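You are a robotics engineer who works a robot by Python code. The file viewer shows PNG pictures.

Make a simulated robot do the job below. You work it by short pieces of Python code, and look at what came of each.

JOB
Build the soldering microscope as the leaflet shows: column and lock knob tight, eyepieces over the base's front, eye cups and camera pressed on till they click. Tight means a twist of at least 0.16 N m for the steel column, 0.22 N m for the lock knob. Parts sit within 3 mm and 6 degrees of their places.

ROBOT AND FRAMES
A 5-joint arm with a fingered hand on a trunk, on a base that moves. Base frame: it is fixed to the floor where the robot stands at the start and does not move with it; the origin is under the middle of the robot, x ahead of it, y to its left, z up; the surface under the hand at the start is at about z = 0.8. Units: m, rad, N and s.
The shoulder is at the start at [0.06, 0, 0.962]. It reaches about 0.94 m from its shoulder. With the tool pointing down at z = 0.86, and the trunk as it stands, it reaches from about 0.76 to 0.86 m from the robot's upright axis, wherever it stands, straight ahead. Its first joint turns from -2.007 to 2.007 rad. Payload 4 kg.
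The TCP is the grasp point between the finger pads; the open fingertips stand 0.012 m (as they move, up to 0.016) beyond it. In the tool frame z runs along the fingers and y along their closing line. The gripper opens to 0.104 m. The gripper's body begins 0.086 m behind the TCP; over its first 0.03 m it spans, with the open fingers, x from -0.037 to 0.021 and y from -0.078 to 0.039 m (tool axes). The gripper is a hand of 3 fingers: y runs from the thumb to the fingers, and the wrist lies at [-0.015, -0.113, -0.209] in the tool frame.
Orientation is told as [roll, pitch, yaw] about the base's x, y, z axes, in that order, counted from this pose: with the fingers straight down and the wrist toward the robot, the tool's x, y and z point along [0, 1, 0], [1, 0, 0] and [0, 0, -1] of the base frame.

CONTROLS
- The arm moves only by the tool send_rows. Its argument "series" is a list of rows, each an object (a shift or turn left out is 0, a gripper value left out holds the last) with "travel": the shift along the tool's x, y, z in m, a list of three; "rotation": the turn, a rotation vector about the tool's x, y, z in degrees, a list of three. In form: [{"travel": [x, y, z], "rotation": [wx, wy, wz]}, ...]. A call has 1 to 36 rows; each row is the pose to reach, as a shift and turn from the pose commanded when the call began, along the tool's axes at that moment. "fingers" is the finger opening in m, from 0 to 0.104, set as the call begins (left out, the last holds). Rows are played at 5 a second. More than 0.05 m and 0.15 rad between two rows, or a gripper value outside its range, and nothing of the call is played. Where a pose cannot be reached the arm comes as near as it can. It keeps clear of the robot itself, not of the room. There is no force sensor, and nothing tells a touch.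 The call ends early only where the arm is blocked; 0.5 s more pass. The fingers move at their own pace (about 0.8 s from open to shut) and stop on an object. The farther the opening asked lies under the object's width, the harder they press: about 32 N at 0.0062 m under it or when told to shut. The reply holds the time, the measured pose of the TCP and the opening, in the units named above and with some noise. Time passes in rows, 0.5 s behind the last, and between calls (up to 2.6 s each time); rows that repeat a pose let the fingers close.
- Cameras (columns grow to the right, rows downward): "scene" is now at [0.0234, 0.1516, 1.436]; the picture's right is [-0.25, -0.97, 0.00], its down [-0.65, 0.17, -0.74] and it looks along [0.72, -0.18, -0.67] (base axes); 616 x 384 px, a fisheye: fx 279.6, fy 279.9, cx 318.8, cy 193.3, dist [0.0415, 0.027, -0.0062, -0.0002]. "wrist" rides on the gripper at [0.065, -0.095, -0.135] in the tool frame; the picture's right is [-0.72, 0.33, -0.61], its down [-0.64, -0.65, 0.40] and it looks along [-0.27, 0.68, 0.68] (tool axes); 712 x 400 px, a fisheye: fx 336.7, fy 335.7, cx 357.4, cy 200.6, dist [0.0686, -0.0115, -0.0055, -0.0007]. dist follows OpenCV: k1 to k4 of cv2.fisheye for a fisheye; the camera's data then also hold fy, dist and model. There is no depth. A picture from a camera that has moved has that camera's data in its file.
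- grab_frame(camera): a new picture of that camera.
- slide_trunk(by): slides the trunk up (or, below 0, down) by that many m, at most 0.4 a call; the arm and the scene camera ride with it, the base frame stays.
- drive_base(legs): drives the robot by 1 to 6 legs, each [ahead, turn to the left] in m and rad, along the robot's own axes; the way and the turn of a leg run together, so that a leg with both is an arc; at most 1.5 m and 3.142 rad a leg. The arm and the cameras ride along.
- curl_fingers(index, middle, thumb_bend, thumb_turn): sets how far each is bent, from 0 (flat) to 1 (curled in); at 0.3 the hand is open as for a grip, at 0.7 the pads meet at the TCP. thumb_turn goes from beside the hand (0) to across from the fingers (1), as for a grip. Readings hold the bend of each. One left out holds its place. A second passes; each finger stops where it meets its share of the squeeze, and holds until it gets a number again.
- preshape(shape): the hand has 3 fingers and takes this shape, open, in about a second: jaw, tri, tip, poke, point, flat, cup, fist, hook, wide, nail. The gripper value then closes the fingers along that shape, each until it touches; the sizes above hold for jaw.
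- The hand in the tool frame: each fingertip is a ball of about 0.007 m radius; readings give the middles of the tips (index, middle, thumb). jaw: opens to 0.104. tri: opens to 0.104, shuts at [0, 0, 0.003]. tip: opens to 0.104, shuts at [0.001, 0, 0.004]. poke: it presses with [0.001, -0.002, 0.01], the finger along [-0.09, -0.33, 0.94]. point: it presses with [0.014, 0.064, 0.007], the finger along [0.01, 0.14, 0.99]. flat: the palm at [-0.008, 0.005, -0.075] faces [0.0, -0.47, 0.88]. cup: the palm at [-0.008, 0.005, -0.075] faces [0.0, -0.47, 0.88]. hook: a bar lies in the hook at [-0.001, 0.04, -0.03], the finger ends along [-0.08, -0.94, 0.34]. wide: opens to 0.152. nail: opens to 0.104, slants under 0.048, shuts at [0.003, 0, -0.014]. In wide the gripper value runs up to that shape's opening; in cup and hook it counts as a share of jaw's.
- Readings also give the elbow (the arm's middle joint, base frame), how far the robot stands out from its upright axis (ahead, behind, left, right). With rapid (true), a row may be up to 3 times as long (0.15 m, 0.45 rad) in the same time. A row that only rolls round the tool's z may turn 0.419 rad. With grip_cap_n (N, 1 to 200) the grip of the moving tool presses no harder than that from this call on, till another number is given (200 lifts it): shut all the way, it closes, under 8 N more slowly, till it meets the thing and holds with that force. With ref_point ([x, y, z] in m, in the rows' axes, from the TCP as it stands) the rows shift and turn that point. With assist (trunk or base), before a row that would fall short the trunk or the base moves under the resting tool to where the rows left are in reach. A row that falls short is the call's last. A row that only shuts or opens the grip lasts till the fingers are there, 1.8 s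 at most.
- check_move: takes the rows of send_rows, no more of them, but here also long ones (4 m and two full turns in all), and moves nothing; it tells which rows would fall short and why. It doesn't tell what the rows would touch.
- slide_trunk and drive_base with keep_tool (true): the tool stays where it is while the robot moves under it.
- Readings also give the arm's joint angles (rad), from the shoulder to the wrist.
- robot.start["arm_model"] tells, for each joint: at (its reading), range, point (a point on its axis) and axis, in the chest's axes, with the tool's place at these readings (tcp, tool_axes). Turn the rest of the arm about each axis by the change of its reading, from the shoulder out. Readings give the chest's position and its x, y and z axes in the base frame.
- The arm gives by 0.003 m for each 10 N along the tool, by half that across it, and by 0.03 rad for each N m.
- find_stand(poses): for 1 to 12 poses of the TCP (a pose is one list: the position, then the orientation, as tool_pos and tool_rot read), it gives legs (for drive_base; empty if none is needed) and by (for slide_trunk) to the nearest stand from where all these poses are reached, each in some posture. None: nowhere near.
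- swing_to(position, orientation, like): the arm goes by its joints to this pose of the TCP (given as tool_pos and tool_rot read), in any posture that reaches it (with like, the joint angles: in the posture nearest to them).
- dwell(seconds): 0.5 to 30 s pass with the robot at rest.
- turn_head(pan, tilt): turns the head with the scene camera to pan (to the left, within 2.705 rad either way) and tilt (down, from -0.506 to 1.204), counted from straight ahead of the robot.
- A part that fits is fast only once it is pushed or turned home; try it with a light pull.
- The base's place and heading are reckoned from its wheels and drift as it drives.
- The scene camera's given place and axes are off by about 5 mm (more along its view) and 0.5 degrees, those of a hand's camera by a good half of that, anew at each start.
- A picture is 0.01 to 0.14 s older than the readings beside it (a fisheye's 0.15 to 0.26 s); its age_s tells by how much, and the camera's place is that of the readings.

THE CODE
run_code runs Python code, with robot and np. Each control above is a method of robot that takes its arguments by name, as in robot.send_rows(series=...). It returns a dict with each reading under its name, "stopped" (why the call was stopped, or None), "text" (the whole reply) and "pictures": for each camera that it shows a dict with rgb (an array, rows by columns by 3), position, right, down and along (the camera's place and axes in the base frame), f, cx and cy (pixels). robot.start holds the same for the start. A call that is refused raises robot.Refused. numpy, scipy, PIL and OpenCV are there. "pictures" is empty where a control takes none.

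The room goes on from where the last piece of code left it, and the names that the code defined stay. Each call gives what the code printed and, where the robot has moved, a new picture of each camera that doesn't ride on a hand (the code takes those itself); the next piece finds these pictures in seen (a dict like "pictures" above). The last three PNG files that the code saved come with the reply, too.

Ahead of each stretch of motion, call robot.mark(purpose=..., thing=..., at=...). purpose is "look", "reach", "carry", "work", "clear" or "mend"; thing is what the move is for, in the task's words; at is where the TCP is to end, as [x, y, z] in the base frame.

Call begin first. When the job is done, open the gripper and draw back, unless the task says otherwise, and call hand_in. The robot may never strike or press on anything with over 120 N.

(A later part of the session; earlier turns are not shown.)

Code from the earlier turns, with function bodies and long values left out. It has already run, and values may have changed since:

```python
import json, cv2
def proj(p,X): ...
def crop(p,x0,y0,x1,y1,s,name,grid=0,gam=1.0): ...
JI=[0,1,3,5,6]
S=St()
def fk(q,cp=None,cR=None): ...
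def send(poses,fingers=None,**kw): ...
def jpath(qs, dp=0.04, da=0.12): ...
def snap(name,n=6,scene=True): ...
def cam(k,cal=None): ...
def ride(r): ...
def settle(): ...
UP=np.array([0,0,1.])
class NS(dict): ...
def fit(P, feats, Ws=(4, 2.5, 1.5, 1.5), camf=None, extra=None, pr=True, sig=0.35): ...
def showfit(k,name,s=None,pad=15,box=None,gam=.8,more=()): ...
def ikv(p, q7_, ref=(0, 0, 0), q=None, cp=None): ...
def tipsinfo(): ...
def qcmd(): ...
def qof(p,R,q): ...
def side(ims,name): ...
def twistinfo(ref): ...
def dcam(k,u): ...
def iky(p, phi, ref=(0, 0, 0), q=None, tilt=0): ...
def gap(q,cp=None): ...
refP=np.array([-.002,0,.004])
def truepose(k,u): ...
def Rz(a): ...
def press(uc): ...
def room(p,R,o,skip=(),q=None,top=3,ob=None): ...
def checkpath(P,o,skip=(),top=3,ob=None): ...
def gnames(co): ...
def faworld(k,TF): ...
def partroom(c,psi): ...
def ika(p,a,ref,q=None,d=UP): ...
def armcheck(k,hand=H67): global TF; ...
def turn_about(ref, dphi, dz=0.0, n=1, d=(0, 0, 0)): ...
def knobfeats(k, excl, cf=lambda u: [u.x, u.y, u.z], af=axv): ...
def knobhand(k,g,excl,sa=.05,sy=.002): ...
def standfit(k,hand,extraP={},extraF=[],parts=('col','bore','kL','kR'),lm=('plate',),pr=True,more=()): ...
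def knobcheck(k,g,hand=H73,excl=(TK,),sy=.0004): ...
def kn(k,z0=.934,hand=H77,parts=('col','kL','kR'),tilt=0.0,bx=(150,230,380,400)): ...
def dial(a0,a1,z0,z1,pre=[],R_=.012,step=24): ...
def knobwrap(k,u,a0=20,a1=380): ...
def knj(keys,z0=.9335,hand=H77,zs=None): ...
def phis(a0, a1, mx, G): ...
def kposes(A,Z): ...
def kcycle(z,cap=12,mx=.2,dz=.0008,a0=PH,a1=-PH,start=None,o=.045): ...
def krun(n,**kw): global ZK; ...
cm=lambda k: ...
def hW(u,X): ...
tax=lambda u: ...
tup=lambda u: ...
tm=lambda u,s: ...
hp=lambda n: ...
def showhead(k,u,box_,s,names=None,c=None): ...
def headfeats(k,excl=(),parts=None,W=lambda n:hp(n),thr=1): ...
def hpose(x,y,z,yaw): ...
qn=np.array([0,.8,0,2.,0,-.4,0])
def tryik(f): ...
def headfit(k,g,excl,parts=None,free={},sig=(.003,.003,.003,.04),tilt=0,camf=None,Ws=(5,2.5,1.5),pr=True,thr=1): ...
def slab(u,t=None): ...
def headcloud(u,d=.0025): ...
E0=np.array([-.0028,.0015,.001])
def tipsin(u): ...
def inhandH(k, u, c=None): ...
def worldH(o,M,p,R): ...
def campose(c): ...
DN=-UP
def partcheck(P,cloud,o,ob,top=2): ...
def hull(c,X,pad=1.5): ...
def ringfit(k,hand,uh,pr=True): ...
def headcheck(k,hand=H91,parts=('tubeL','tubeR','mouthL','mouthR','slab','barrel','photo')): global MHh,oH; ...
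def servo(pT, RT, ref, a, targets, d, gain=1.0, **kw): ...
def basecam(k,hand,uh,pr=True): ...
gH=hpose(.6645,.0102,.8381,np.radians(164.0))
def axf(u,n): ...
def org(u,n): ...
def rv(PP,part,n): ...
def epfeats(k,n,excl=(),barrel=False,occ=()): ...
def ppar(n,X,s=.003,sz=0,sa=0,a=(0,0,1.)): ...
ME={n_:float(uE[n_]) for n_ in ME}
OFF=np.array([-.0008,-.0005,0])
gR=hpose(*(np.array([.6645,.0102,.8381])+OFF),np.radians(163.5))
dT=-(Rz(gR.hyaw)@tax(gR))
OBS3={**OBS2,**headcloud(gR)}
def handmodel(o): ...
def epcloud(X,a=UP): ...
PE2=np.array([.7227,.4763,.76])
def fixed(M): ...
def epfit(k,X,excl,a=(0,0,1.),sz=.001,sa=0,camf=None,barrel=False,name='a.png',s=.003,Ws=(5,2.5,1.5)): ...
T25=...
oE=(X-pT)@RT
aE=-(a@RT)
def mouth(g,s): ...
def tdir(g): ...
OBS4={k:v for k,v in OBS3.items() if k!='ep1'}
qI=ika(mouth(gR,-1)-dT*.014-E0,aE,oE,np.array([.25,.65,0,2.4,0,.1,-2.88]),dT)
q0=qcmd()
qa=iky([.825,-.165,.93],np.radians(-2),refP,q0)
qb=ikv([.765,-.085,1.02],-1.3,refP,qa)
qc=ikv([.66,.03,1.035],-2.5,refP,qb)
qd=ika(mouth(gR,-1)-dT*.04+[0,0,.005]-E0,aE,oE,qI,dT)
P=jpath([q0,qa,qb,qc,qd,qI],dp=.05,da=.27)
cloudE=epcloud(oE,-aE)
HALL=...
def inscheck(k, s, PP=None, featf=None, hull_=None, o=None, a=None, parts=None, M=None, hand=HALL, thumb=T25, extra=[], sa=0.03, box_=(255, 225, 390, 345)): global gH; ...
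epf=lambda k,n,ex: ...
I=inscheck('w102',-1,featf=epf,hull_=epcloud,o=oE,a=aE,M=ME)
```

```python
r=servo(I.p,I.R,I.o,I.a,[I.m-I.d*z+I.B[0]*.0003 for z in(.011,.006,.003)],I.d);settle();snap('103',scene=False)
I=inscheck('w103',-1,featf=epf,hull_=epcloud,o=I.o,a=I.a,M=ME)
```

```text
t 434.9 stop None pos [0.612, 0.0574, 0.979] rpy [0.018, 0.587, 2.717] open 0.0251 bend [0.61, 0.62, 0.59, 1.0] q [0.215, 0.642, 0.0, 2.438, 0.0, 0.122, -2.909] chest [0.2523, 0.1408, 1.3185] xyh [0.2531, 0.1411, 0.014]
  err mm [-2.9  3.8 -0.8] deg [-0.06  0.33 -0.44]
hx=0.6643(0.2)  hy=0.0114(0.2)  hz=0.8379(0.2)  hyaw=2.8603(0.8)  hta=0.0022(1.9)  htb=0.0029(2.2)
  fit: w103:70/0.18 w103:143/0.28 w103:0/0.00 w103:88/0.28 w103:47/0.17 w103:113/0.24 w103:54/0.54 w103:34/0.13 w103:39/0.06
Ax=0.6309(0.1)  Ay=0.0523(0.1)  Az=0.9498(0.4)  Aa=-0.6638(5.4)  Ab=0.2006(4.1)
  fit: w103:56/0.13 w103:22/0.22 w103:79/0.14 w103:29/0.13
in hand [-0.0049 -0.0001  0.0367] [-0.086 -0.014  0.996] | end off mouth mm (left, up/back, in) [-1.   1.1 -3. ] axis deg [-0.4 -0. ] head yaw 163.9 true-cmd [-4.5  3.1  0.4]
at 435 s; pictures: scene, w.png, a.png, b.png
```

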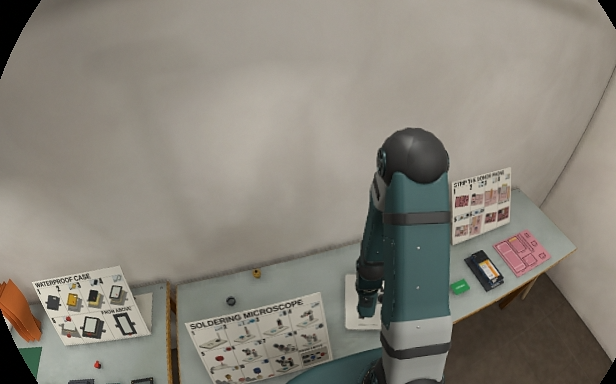

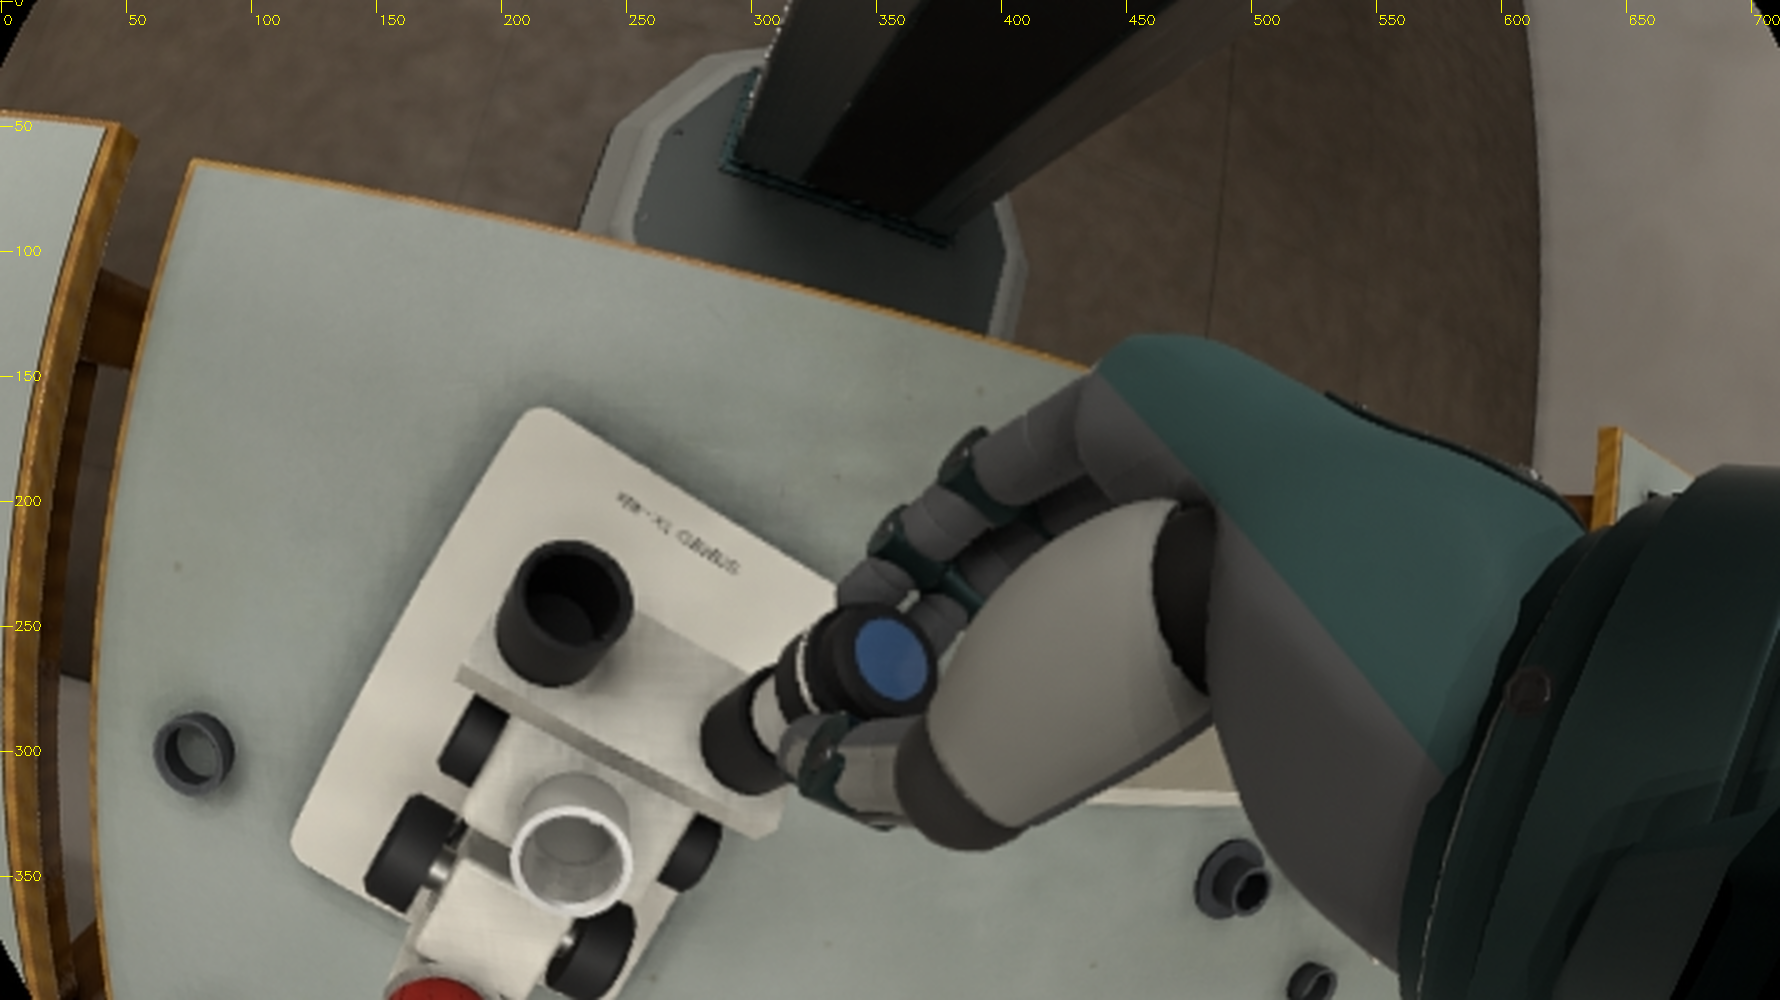

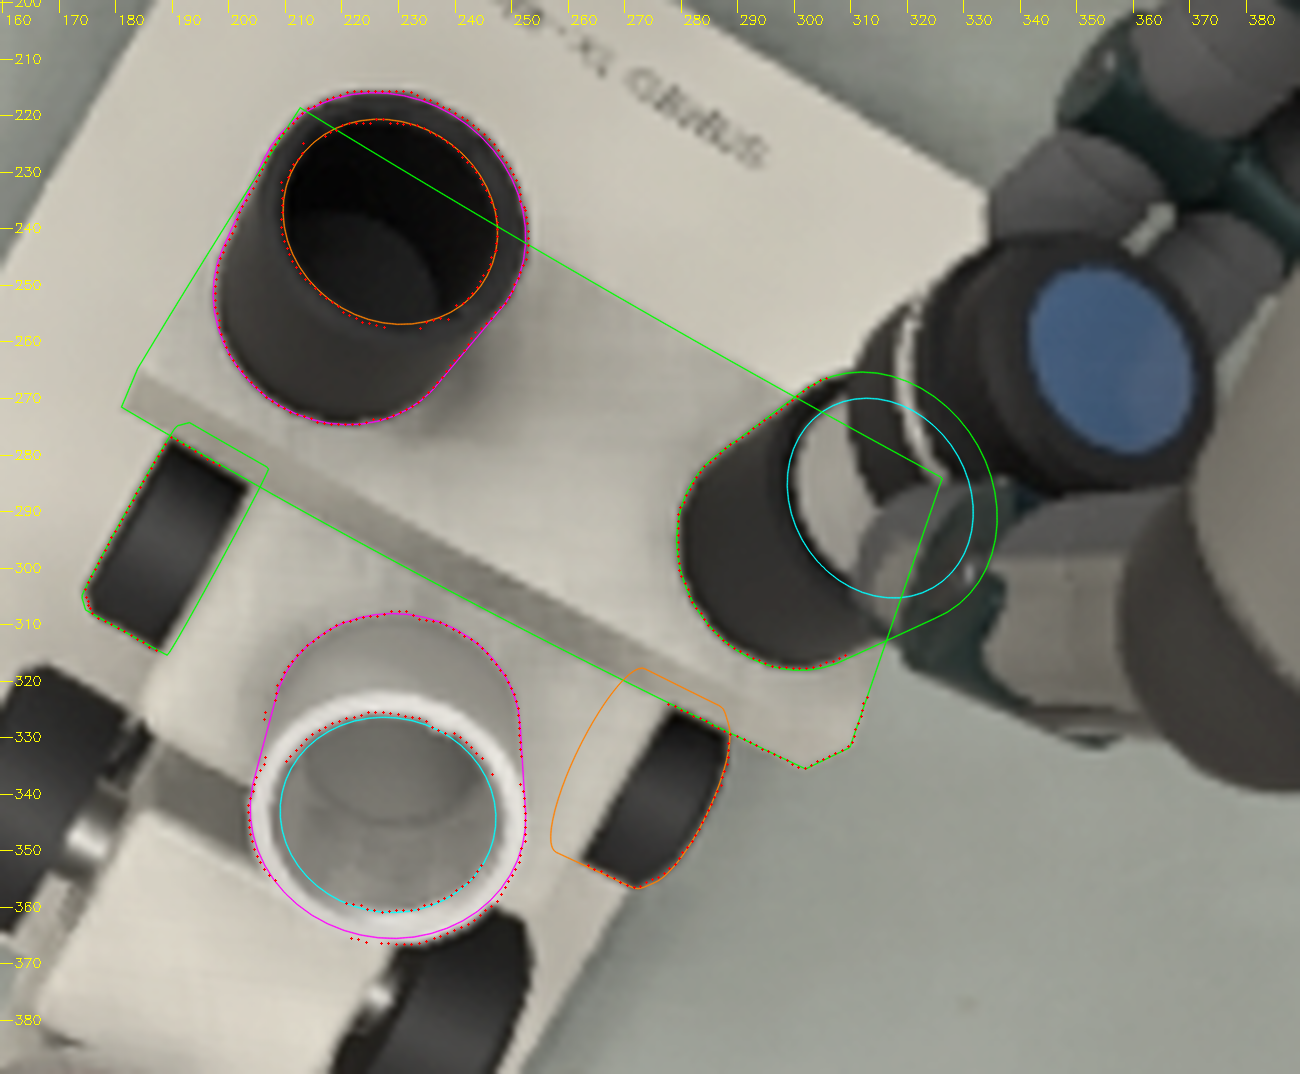

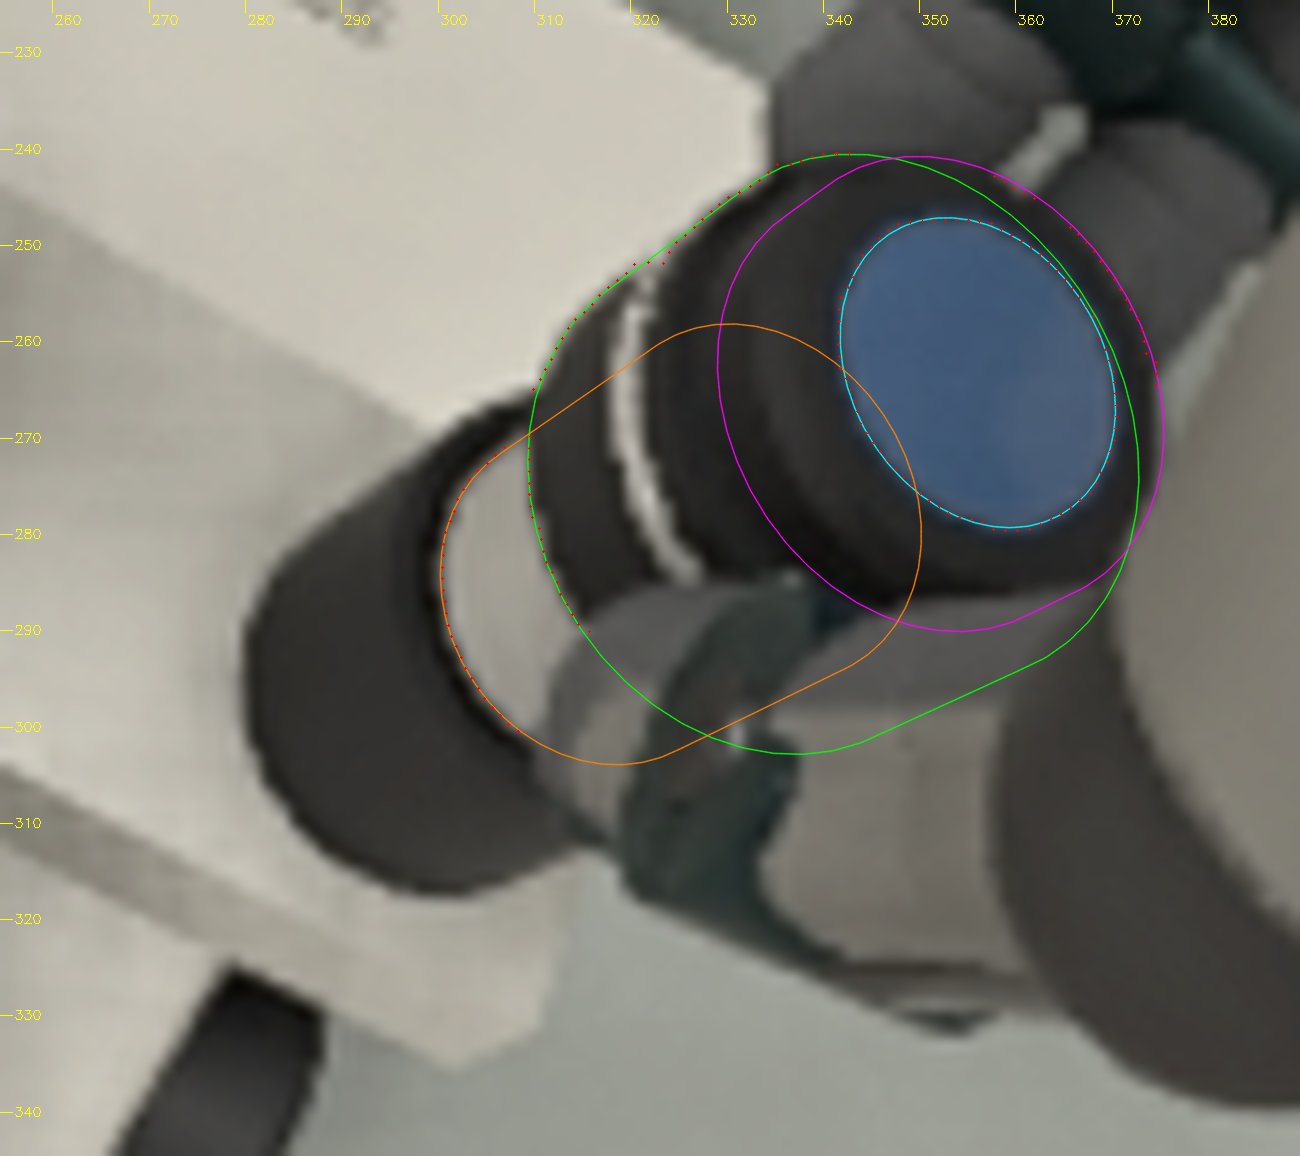

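```python
res_=I.B[:2].T@(I.B[:2]@(I.X-I.m))*.25
r=servo(I.p,I.R,I.o,I.a,[I.m+I.d*z+res_ for z in(-.0015,.001,.004,.009,.015,.020,.023,.024)],I.d);settle();snap('104',scene=False)
I=inscheck('w104',-1,featf=epfeats,hull_=epcloud,o=I.o,a=I.a,M=ME,parts=('tubeL','tubeR','mouthR','slab','photo','photoi','knobL','knobR'));tipsinfo()
```

```text
t 437.3 stop None pos [0.6262, 0.0538, 0.9574] rpy [0.015, 0.588, 2.73] open 0.0229 bend [0.61, 0.62, 0.6, 1.0] q [0.216, 0.728, 0.0, 2.37, 0.0, 0.103, -2.925] chest [0.2518, 0.141, 1.3186] xyh [0.2531, 0.1411, 0.014]
  err mm [-3.   3.7  0.2] deg [ 0.    0.25 -0.32]
hx=0.6653(0.2)  hy=0.0099(0.2)  hz=0.8380(0.1)  hyaw=2.8525(0.8)  hta=0.0014(1.7)  htb=0.0012(2.1)
  fit: w104:54/0.11 w104:162/0.29 w104:101/0.32 w104:43/0.21 w104:140/0.25 w104:61/0.95 w104:39/0.15 w104:44/0.09
Ax=0.6446(0.3)  Ay=0.0481(0.4)  Az=0.9289(0.9)  Aa=-0.6668(12.8)  Ab=0.1924(6.9)
  fit: w104:35/0.14 w104:24/0.21 w104:80/0.12
in hand [-0.0037 -0.0012  0.0359] [-0.084 -0.015  0.996] | end off mouth mm (left, up/back, in) [-0.4 -0.2 21.5] axis deg [ 0.3 -0.1] head yaw 163.4 true-cmd [-5.2  3.4  1. ]
t 437.8 bend [0.61, 0.63, 0.6, 1.0] open 0.0235 tips [[0.0062, 0.0179, 0.004], [-0.0119, 0.0174, 0.0031], [0.0011, -0.0207, 0.0028]] h [ 0.0119  0.012  -0.0182] v [ 0.014   0.0129 -0.0102]
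at 438 s; pictures: scene, w.png, a.png, b.png
```

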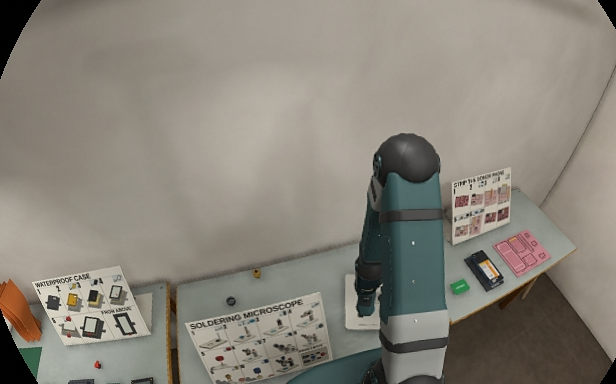

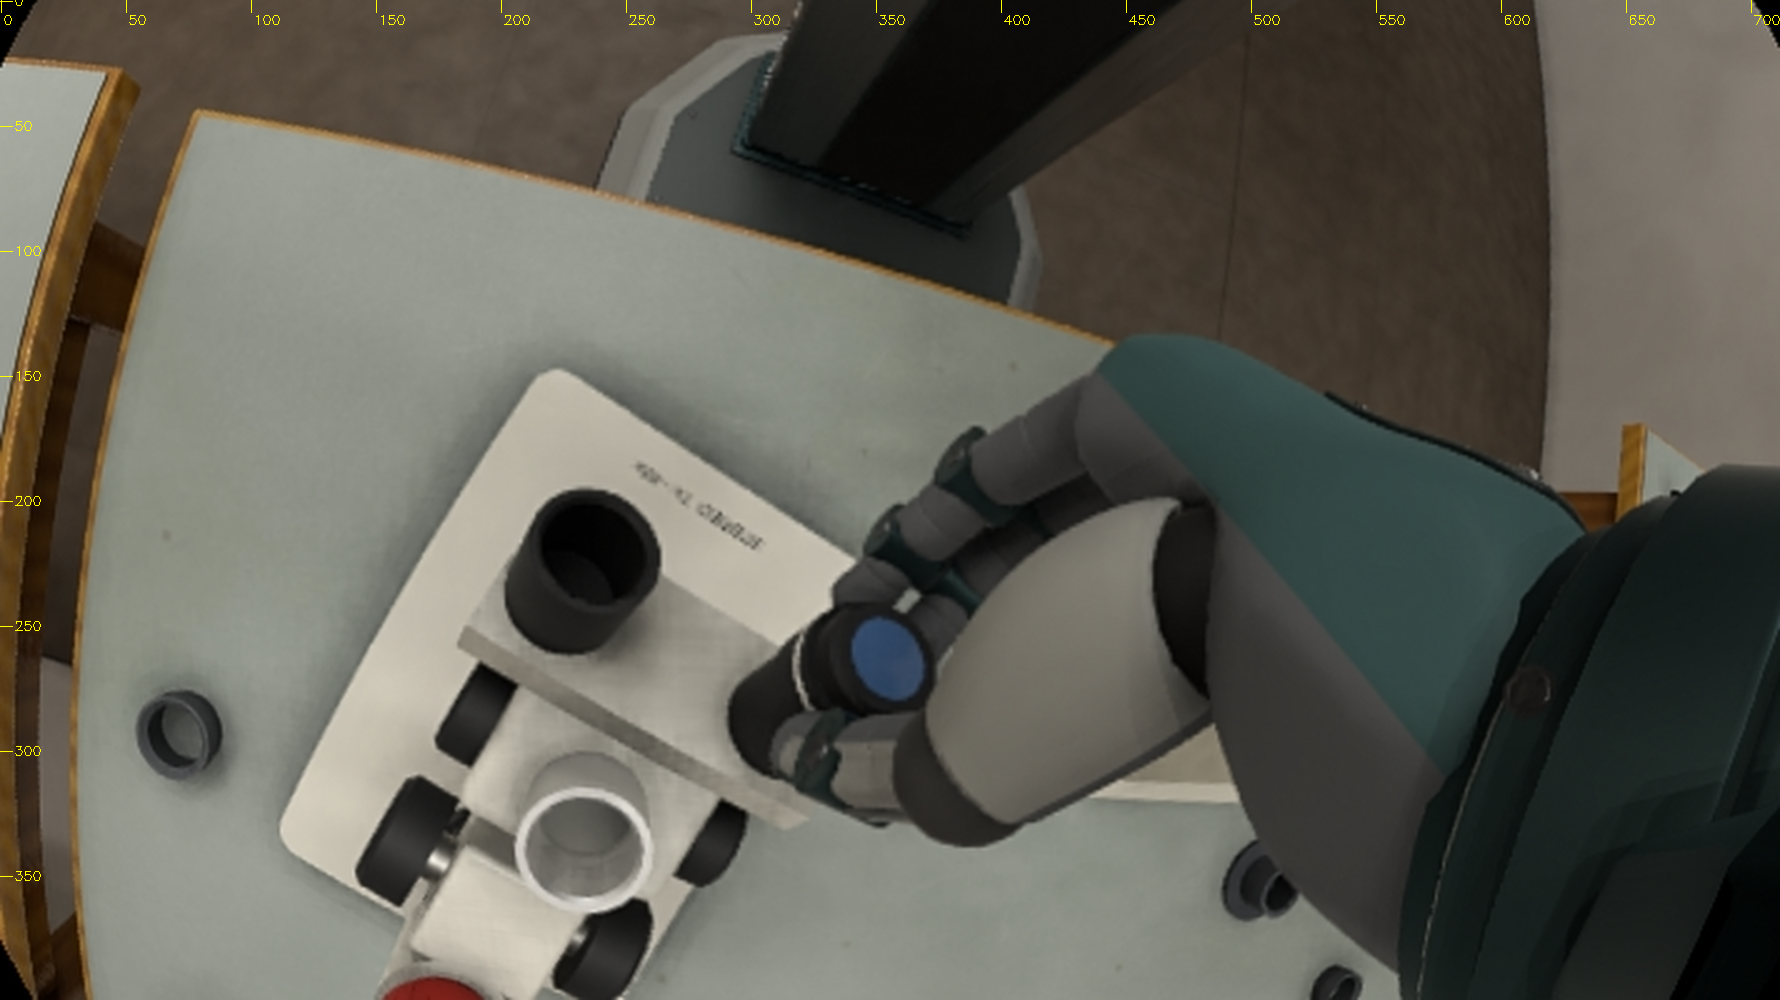

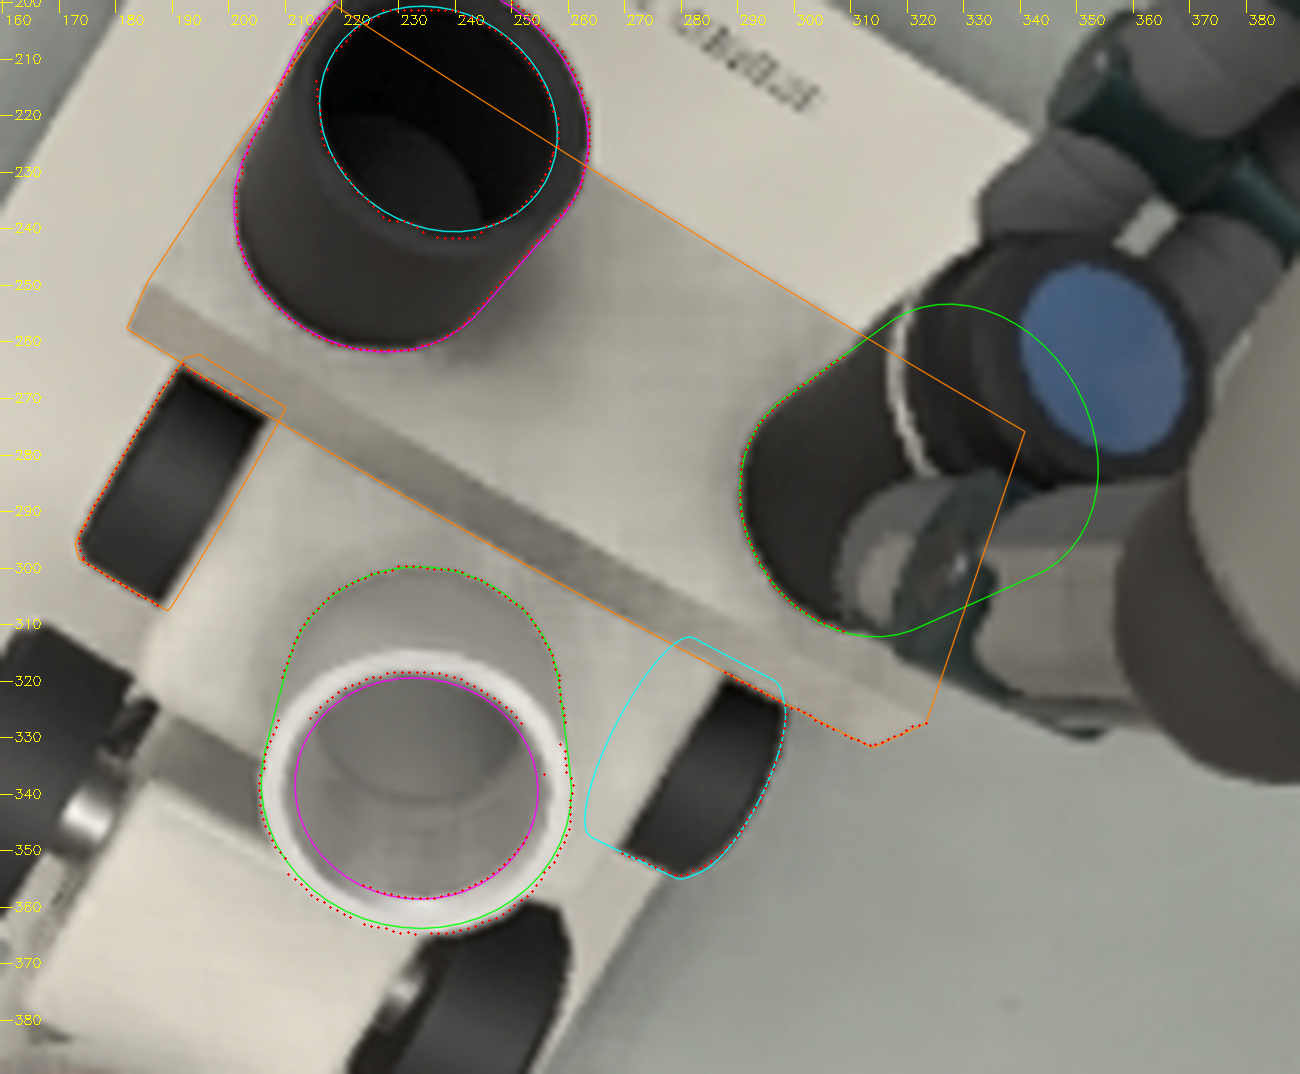

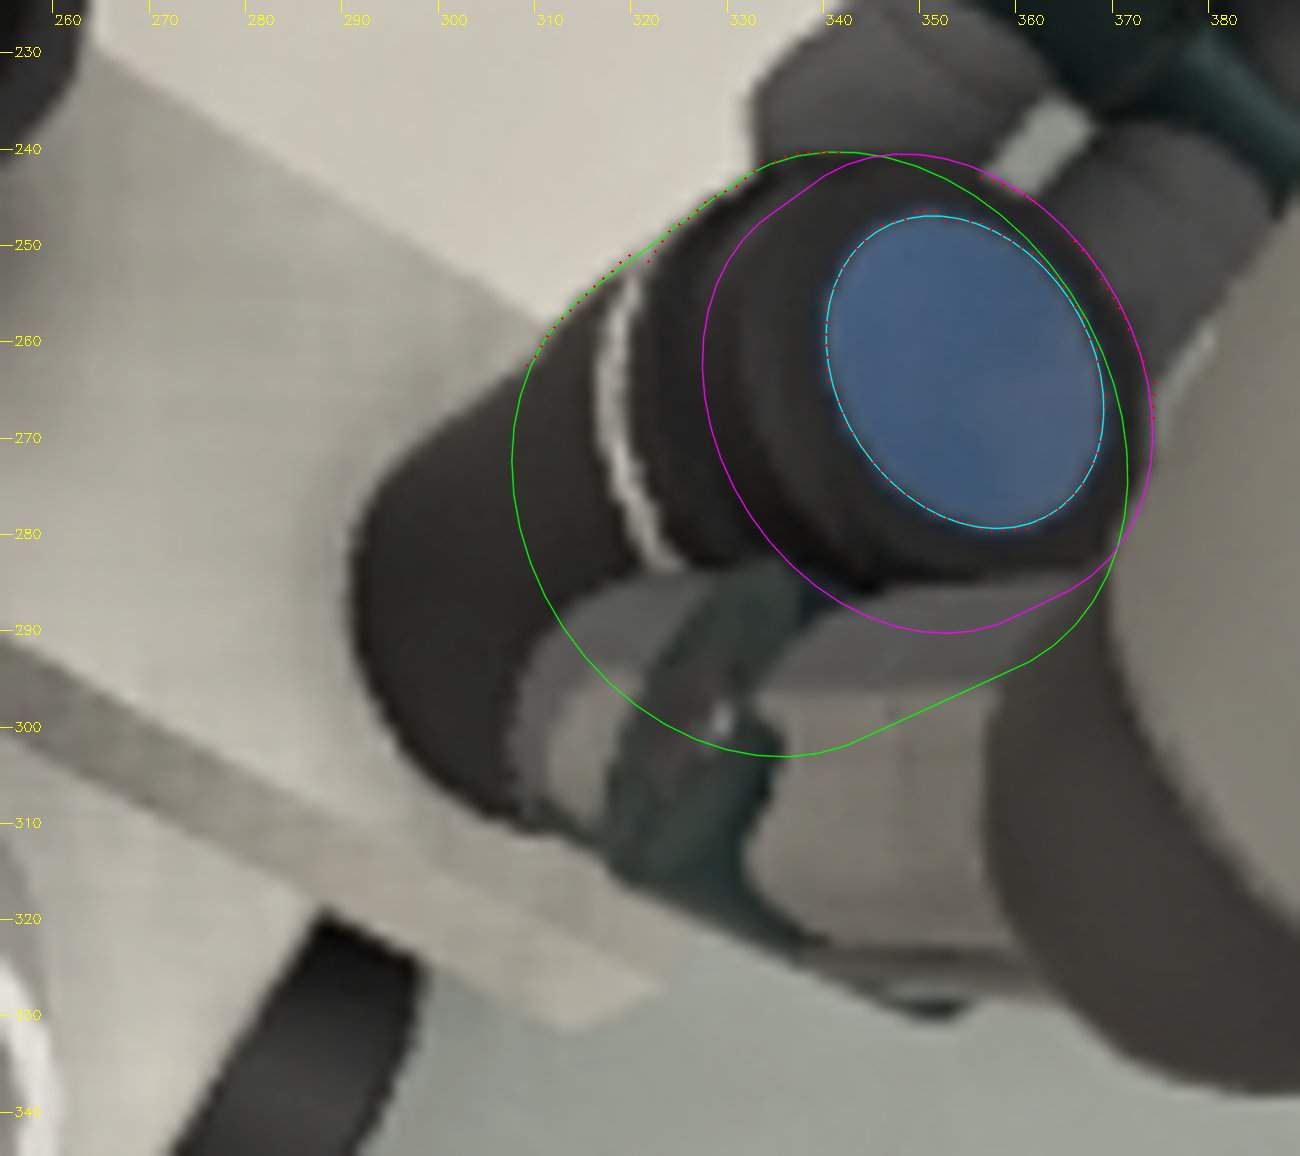

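```python
gH=hpose(.6648,.0103,.838,np.radians(163.5));gR=hpose(*(np.array([.6648,.0103,.838])+OFF),np.radians(163.0))
OBS4.update(headcloud(gR));OBS4['epL']=epcloud(mouth(gR,-1)+tdir(gR)*.022,-tdir(gR))
qn2=np.array([-.65,1.3,0,1.7,0,-.3,0])
for ln in(12,15,17,20,24):
  for ph in(0,-8,8):
    G=PE2+[0,0,.031];q,msg=tryik(lambda:iky(G,np.radians(ph),refP,qn2,np.radians(ln)));p,R=fk(q)
    print(ln,ph,gap(q),room(p,R,.048,('ep2',),q,4,OBS4),(R.T@DN).round(3),msg)
c=cam('w102');im=crop(c,420,270,560,400,8,None,10,.6);uv=proj(c,OBS4['leaflet'][::2])
for x,y in (uv-[420,270]+.5)*8: cv2.circle(im,(int(x),int(y)),1,(0,255,0),-1)
side([im,crop(cam('w9'),150,150,420,400,4,None,10,.7)],'a.png');print(OBS4['leaflet'].shape,OBS4['leaflet'].min(0),OBS4['leaflet'].max(0))
```

```text
12 0 joint [0.6776 0.4261 1.0232] fore 0.0326 neck 0.0345 leaflet-fore -8.7 | bench-index 17.3 | holder-thumb 27.2 | cup2-middle 47.9 [0.012 0.208 0.978] 
12 -8 joint [0.6784 0.4203 1.0221] fore 0.0327 neck 0.0349 leaflet-fore -8.1 | bench-middle 16.9 | holder-thumb 31.1 | cup2-middle 48.5 [-0.055  0.208  0.977] 
12 8 joint [0.6744 0.4303 1.0235] fore 0.0299 neck 0.0315 leaflet-fore -11.3 | bench-index 16.7 | holder-thumb 23.4 | cup2-middle 49.4 [0.079 0.208 0.975] 
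15 0 joint [0.6873 0.4336 1.0264] fore 0.0429 neck 0.0447 leaflet-fore 1.9 | bench-index 15.7 | holder-thumb 27.9 | cup2-middle 45.5 [0.01  0.259 0.966] 
15 -8 joint [0.6882 0.4278 1.0254] fore 0.0431 neck 0.0451 leaflet-fore 2.1 | bench-middle 15.3 | holder-thumb 31.7 | cup2-middle 46.0 [-0.048  0.259  0.965] 
15 8 joint [0.6841 0.438  1.0266] fore 0.0402 neck 0.0418 leaflet-fore -1.0 | bench-index 15.2 | holder-thumb 24.1 | cup2-middle 47.1 [0.069 0.259 0.963] 
17 0 joint [0.6938 0.4387 1.0281] fore 0.0496 neck 0.0516 leaflet-fore 8.8 | bench-index 14.7 | holder-thumb 28.3 | cup2-middle 43.7 [0.009 0.292 0.956] 
17 -8 joint [0.6948 0.4328 1.0272] fore 0.0499 neck 0.0521 leaflet-fore 8.9 | bench-middle 14.3 | holder-thumb 32.0 | cup2-middle 44.2 [-0.044  0.292  0.955] 
17 8 joint [0.6907 0.4431 1.0284] fore 0.0471 neck 0.0488 leaflet-fore 6.2 | bench-index 14.2 | holder-thumb 24.7 | cup2-middle 45.6 [0.062 0.292 0.954] 
20 0 joint [0.7037 0.4463 1.0302] fore 0.0594 neck 0.0621 bench-index 13.1 | leaflet-fore 17.8 | holder-thumb 29.1 | cup2-middle 40.6 [0.008 0.342 0.94 ] 
20 -8 joint [0.7047 0.4405 1.0295] fore 0.0598 neck 0.0626 bench-middle 12.9 | leaflet-fore 18.1 | holder-thumb 32.6 | cup2-middle 40.9 [-0.037  0.342  0.939] 
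20 8 joint [0.7007 0.4509 1.0305] fore 0.0571 neck 0.0594 bench-index 12.8 | leaflet-fore 15.6 | holder-thumb 25.6 | cup2-middle 42.9 [0.053 0.342 0.938] 
24 0 joint [0.7169 0.4566 1.032 ] fore 0.0720 neck 0.0761 bench-index 11.1 | leaflet-fore 29.6 | holder-thumb 30.1 | cup2-middle 36.3 [0.006 0.407 0.914] 
24 -8 joint [0.7181 0.4508 1.0314] fore 0.0726 neck 0.0768 bench-middle 10.9 | leaflet-fore 30.2 | holder-thumb 33.5 | cup2-middle 36.6 [-0.028  0.407  0.913] 
24 8 joint [0.7141 0.4614 1.0322] fore 0.0698 neck 0.0736 bench-index 10.9 | leaflet-cam 23.2 | holder-thumb 26.8 | cup2-middle 38.5 [0.039 0.407 0.913] 
(1608, 3) [0.481  0.187  0.7525] [0.66   0.621  1.0245]
at 438 s; pictures: a.png
```

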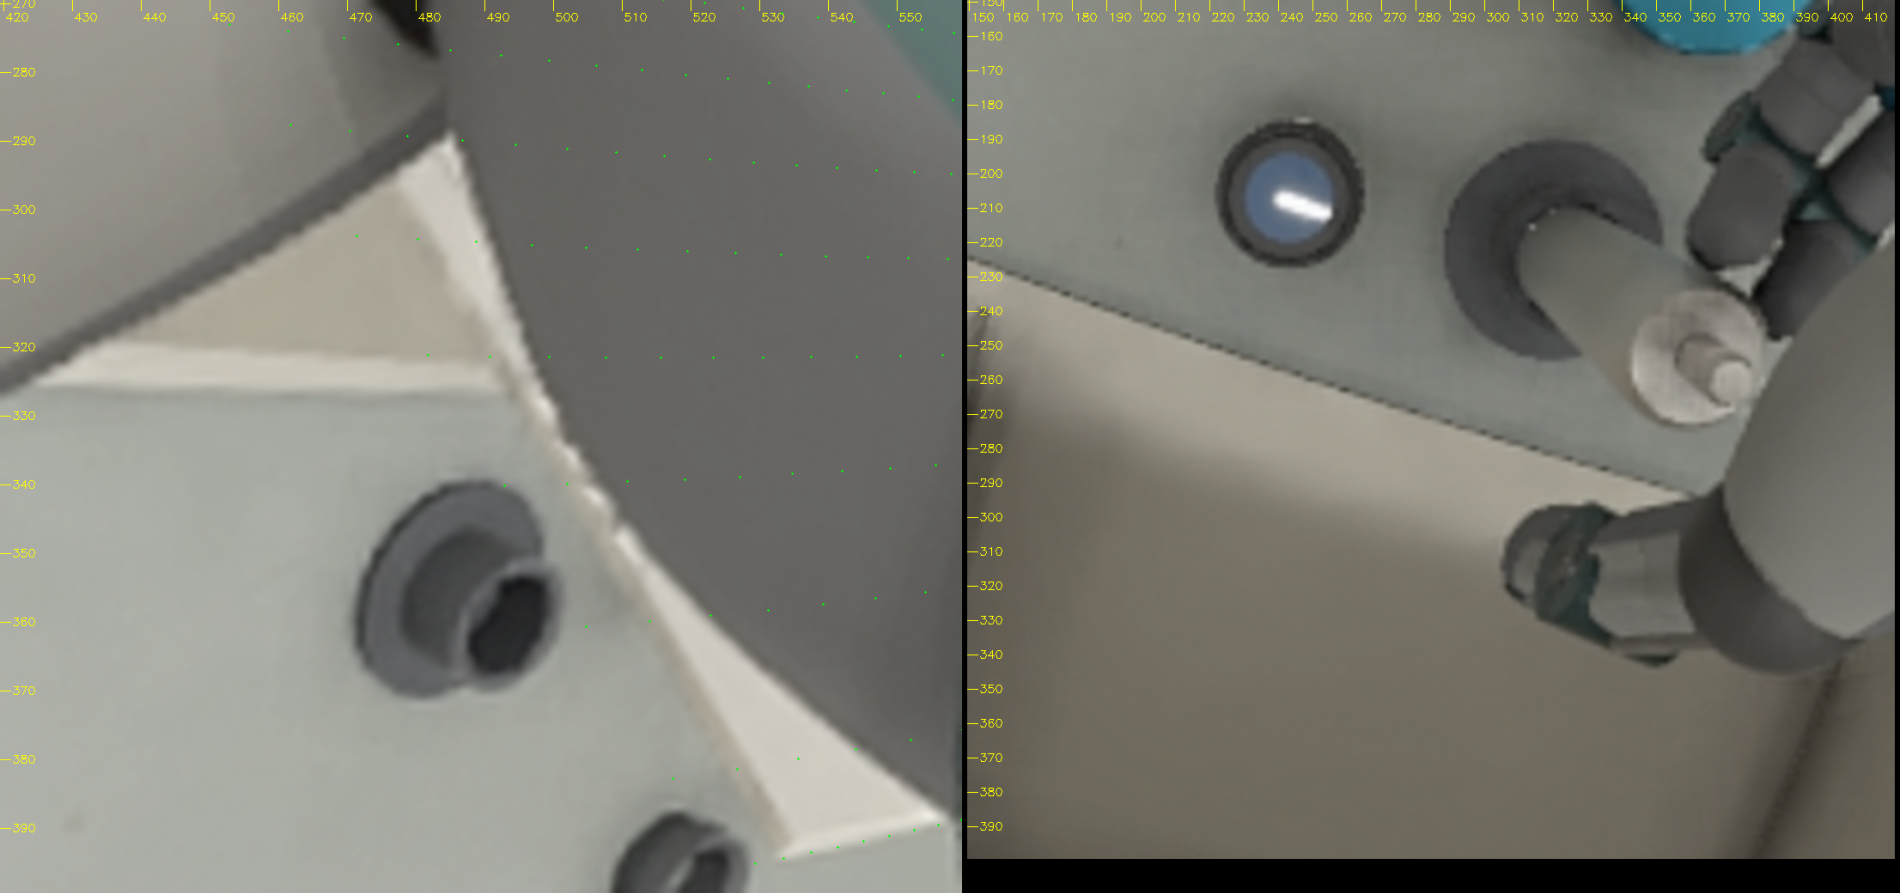

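```python
LN=np.radians(20);G=PE2+[0,0,.0305]-E0
for ph in(0,-10):
    qg=iky(G,np.radians(ph),refP,qn2,LN);a=fk(qg)[1].T@DN;o=refP+a*.0305
    for back in(.04,-.022):
        for r7 in(2.7,-2.7):
            q,msg=tryik(lambda:ika(mouth(gR,1)-tdir(gR)*back-E0,a,o,np.array([.45,.6,0,2.4,0,-.2,r7]),tdir(gR)))
            if not msg: print(ph,back,q[JI].round(2),room(*fk(q),.026,(),q,3,OBS4))
PH2=np.radians(-6);q0=qcmd();dL=tdir(gR);X0=S.Cp+S.CR@refP
P1=[(S.Cp,S.CR)]+[(S.Cp-dL*s,S.CR) for s in(.004,.018,.034)]
qa=qof(*P1[-1],q0);qb=ikv([.66,.09,1.04],-2.2,refP,qa);qc=ikv([.77,.24,1.0],-.9,refP,qb);qd=iky([.785,.42,.92],PH2,refP,qn2,np.radians(26));qe=iky(G+[.016,0,.062],PH2,refP,qn2,LN);qf=iky(G+[0,0,.04],PH2,refP,qn2,LN)
P2=jpath([qa,qb,qc,qd,qe,qf],dp=.05,da=.25);checkpath(P1,.05,ob=OBS4);checkpath(P2,.05,ob=OBS4)
for dz in(.03,.02,.01,0): q=iky(G+[0,0,dz],PH2,refP,qn2,LN);print(dz,room(*fk(q),.05,(),q,4,OBS4))
```

```text
0 -0.022 [ 0.48  0.83  2.57 -0.58  2.78] tubes-middle -3.3 | slab-index 17.2 | body-middle 31.2
[0.629 0.05  0.957] epL-middle 5.8 | tubes-middle 7.5 | slab-middle 24.5
[0.627 0.051 0.96 ] epL-middle 5.8 | tubes-middle 9.4 | photo-thumb 28.3
[0.619 0.053 0.972] epL-middle 6.8 | tubes-middle 19.9 | photo-thumb 41.1
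[0.611 0.056 0.985] epL-middle 14.7 | tubes-middle 34.6 | photo-thumb 56.2
[0.621 0.061 1.001] epL-middle 17.0 | tubes-middle 39.8 | slab-middle 64.9
[0.642 0.074 1.028] epL-index 34.2 | tubes-index 55.7 | slab-middle 79.1
[0.658 0.093 1.044] leaflet-middle 45.5 | epL-index 61.4 | tubes-index 77.1
[0.682 0.117 1.047] leaflet-middle 23.4 | epL-index 91.5 | tubes-index 100.7
[0.715 0.148 1.041] leaflet-index 37.8 | epL-thumb 127.7 | tubes-thumb 134.4
[0.744 0.183 1.029] leaflet-index 74.6 | epL-thumb 153.4 | slab-thumb 156.2
[0.764 0.222 1.012] leaflet-thumb 88.2 | wall-fore 137.7 | slab-thumb 180.4
[0.773 0.265 0.995] leaflet-thumb 94.1 | wall-palm 122.7 | bench-index 205.2
[0.783 0.308 0.98 ] leaflet-thumb 101.5 | wall-palm 101.9 | holder-index 182.0
[0.794 0.351 0.966] wall-palm 85.6 | leaflet-thumb 110.0 | adapter-middle 163.9
[0.797 0.394 0.947] wall-palm 79.9 | leaflet-thumb 116.1 | adapter-middle 140.7
[0.782 0.427 0.918] leaflet-cam 92.0 | wall-palm 94.2 | ep2-index 112.9
[0.763 0.457 0.887] leaflet-cam 52.0 | ep2-index 74.0 | holder-middle 92.1
[0.74  0.478 0.852] leaflet-cam 15.4 | ep2-index 37.0 | holder-middle 68.2
[0.726 0.477 0.833] leaflet-cam 11.3 | ep2-index 15.7 | bench-middle 51.1
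0.03 ep2-index 11.4 | leaflet-cam 16.0 | bench-middle 41.1 | holder-middle 47.1
0.02 ep2-index 9.3 | leaflet-cam 20.8 | bench-middle 31.1 | holder-thumb 41.2
0.01 ep2-thumb 8.0 | bench-middle 21.1 | leaflet-fore 24.3 | holder-thumb 34.3
0 ep2-thumb 4.6 | bench-middle 11.1 | leaflet-fore 19.6 | holder-thumb 28.9
at 438 s; pictures: none, as the robot has not moved
```

```python
cp0=S.cp.copy()
try:
  for up in(.04,.055,.07):
    S.cp=cp0+[0,0,up];print('== trunk',up)
    for ln in(20,14):
        qg=iky(G,PH2,refP,qn2,np.radians(ln));a=fk(qg)[1].T@DN;o=refP+a*.0305
        for back in(.03,.012,-.022):
            q,msg=tryik(lambda:ika(mouth(gR,1)-tdir(gR)*back-E0,a,o,np.array([.45,.8,0,2.4,0,-.4,2.7]),tdir(gR)));print(ln,back,q[JI].round(2),msg)
    for nm,X in(('cam',[.936,-.137,.78]),('adp',[.917,.405,.789]),('cup2',[.82,.53,.77])):
        q,msg=tryik(lambda:iky(np.array(X)-E0,0,refP,qn));print(nm,q[JI].round(2),gap(q)[-24:],msg)
    print(gap(iky(G,PH2,refP,qn2,LN)))
finally: S.cp=cp0
```

```text
== trunk 0.04
20 0.03 [ 0.47  0.86  2.57 -0.57  2.96] ika short 0.015822216680106083
20 0.012 [ 0.47  0.9   2.57 -0.64  2.93] ika short 0.005026589777689328
20 -0.022 [ 0.46  0.99  2.49 -0.65  2.93] 
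14 0.03 [ 0.47  0.79  2.57 -0.4   3.  ] ika short 0.006665319708130668
14 0.012 [ 0.46  0.83  2.55 -0.45  3.  ] ika short 0.0006241565991853187
14 -0.022 [ 0.46  0.93  2.45 -0.45  3.  ] ika short 0.0017013170730296927
cam [ 0.45  1.8   0.67  0.03 -0.02]  fore 0.2639 neck 0.3446 
adp [-0.37  1.68  0.92 -0.1  -0.02]  fore 0.1255 neck 0.1726 
cup2 [-0.62  1.69  0.98 -0.17 -0.02]  fore 0.0644 neck 0.1056 
joint [0.7073 0.4406 1.0282] fore 0.0618 neck 0.0651
== trunk 0.055
20 0.03 [ 0.47  0.92  2.57 -0.65  2.93] ika short 0.00980587914209785
20 0.012 [ 0.47  0.96  2.56 -0.7   2.91] 
20 -0.022 [ 0.46  1.04  2.46 -0.68  2.93] 
14 0.03 [ 0.47  0.84  2.57 -0.47  3.  ] ika short 0.0018121133335771145
14 0.012 [ 0.46  0.89  2.52 -0.49  3.  ] ika short 0.0006241575508599828
14 -0.022 [ 0.46  0.99  2.42 -0.48  3.  ] ika short 0.0017013184390244017
cam [ 0.45  1.88  0.55  0.07 -0.02]  fore 0.2579 neck 0.3446 
adp [-0.37  1.73  0.85 -0.09 -0.02]  fore 0.1236 neck 0.1726 
cup2 [-0.62  1.75  0.91 -0.16 -0.02]  fore 0.0631 neck 0.1056 
joint [0.7073 0.4406 1.0282] fore 0.0617 neck 0.0651
== trunk 0.07
20 0.03 [ 0.48  0.98  2.57 -0.72  2.9 ] ika short 0.0035376832338931408
20 0.012 [ 0.47  1.02  2.53 -0.73  2.91] 
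20 -0.022 [ 0.46  1.1   2.42 -0.7   2.93] 
14 0.03 [ 0.47  0.9   2.55 -0.52  3.  ] 
14 0.012 [ 0.46  0.95  2.49 -0.52  3.  ] ika short 0.0006241601898858473
14 -0.022 [ 0.46  1.04  2.39 -0.5   3.  ] ika short 0.0017013211461861049
cam [ 0.45  2.01  0.33  0.16 -0.02]  fore 0.2446 neck 0.3446 
adp [-0.37  1.79  0.77 -0.07 -0.02]  fore 0.1209 neck 0.1726 
cup2 [-0.62  1.81  0.82 -0.13 -0.02]  fore 0.0614 neck 0.1056 
joint [0.7073 0.4406 1.0282] fore 0.0616 neck 0.0651
at 438 s; pictures: none, as the robot has not moved
```

```python
robot.mark(purpose='clear',thing='eyepiece',at=(P1[-1][0]+[0,0,.07]).tolist())
r=send(P1,fingers=.054);snap('105',scene=False);ride(robot.slide_trunk(by=.07));snap('106')
qa=qcmd();qb=ikv([.685,.11,1.075],-2.1,refP,qa);qc=ikv([.775,.25,1.02],-.8,refP,qb);qd=iky([.79,.42,.92],0,refP,qn2,np.radians(26));qe=iky(G+[.028,0,.062],0,refP,qn2,LN);qf=iky(G+[.004,0,.036],0,refP,qn2,LN)
P2=jpath([qa,qb,qc,qd,qe,qf],dp=.05,da=.25);checkpath(P2,.054,ob=OBS4)
for dz in(.03,.02,.01,0): q=iky(G+[0,0,dz],0,refP,qn2,LN);print(dz,room(*fk(q),.054,(),q,4,OBS4))
```

```text
t 440.0 stop None pos [0.6079, 0.0589, 0.9854] rpy [0.015, 0.588, 2.73] open 0.054 bend [0.49, 0.5, 0.49, 1.0] q [0.215, 0.618, 0.0, 2.459, 0.0, 0.124, -2.923] chest [0.2531, 0.1407, 1.3194] xyh [0.2531, 0.1411, 0.014]
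  err mm [-2.6  3.1  0.4] deg [ 0.    0.25 -0.32]
t 441.4 stop None pos [0.6073, 0.0589, 1.055] rpy [0.015, 0.588, 2.73] open 0.054 bend [0.49, 0.5, 0.49, 1.0] q [0.213, 0.62, 0.0, 2.459, 0.0, 0.122, -2.922] chest [0.2528, 0.141, 1.3903] xyh [0.2531, 0.1411, 0.014]
  err mm [-2.9  2.8 -0.9]
[0.622 0.065 1.059] epL-middle 65.5 | tubes-middle 88.4 | slab-middle 112.9
[0.649 0.086 1.066] epL-index 73.1 | leaflet-middle 75.9 | tubes-index 93.0
[0.68  0.11  1.078] leaflet-middle 51.4 | epL-index 102.5 | tubes-index 116.0
[0.71  0.135 1.084] leaflet-index 53.4 | epL-index 138.2 | tubes-index 146.7
[0.734 0.163 1.077] leaflet-index 67.0 | epL-index 168.7 | tubes-index 174.3
[0.753 0.194 1.06 ] leaflet-index 87.0 | wall-fore 156.8 | epL-thumb 180.8
[0.768 0.231 1.036] leaflet-thumb 95.5 | wall-fore 130.6 | epL-thumb 197.8
[0.779 0.272 1.014] leaflet-thumb 98.5 | wall-palm 113.3 | holder-index 220.5
[0.79  0.314 0.993] wall-palm 94.6 | leaflet-thumb 106.8 | holder-index 192.9
[0.798 0.356 0.972] wall-palm 81.8 | leaflet-thumb 113.0 | adapter-middle 164.4
[0.799 0.397 0.947] wall-palm 79.1 | leaflet-thumb 117.4 | adapter-middle 138.0
[0.786 0.43  0.915] leaflet-cam 87.2 | wall-palm 92.2 | ep2-index 111.5
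[0.771 0.461 0.882] leaflet-cam 49.4 | ep2-index 74.9 | cup2-index 86.4
[0.746 0.479 0.846] leaflet-cam 17.8 | ep2-index 38.1 | cup2-middle 59.4
[0.729 0.477 0.829] leaflet-cam 11.6 | ep2-index 17.3 | bench-index 46.6
0.03 leaflet-cam 11.0 | ep2-index 12.3 | bench-index 40.6 | holder-thumb 47.7
0.02 ep2-index 10.7 | leaflet-cam 16.0 | bench-index 30.6 | holder-thumb 39.6
0.01 ep2-thumb 10.2 | bench-index 20.6 | leaflet-cam 21.0 | holder-thumb 32.3
0 ep2-thumb 6.9 | bench-index 10.6 | leaflet-fore 19.1 | holder-thumb 26.3
at 441 s; pictures: scene, w.png
```

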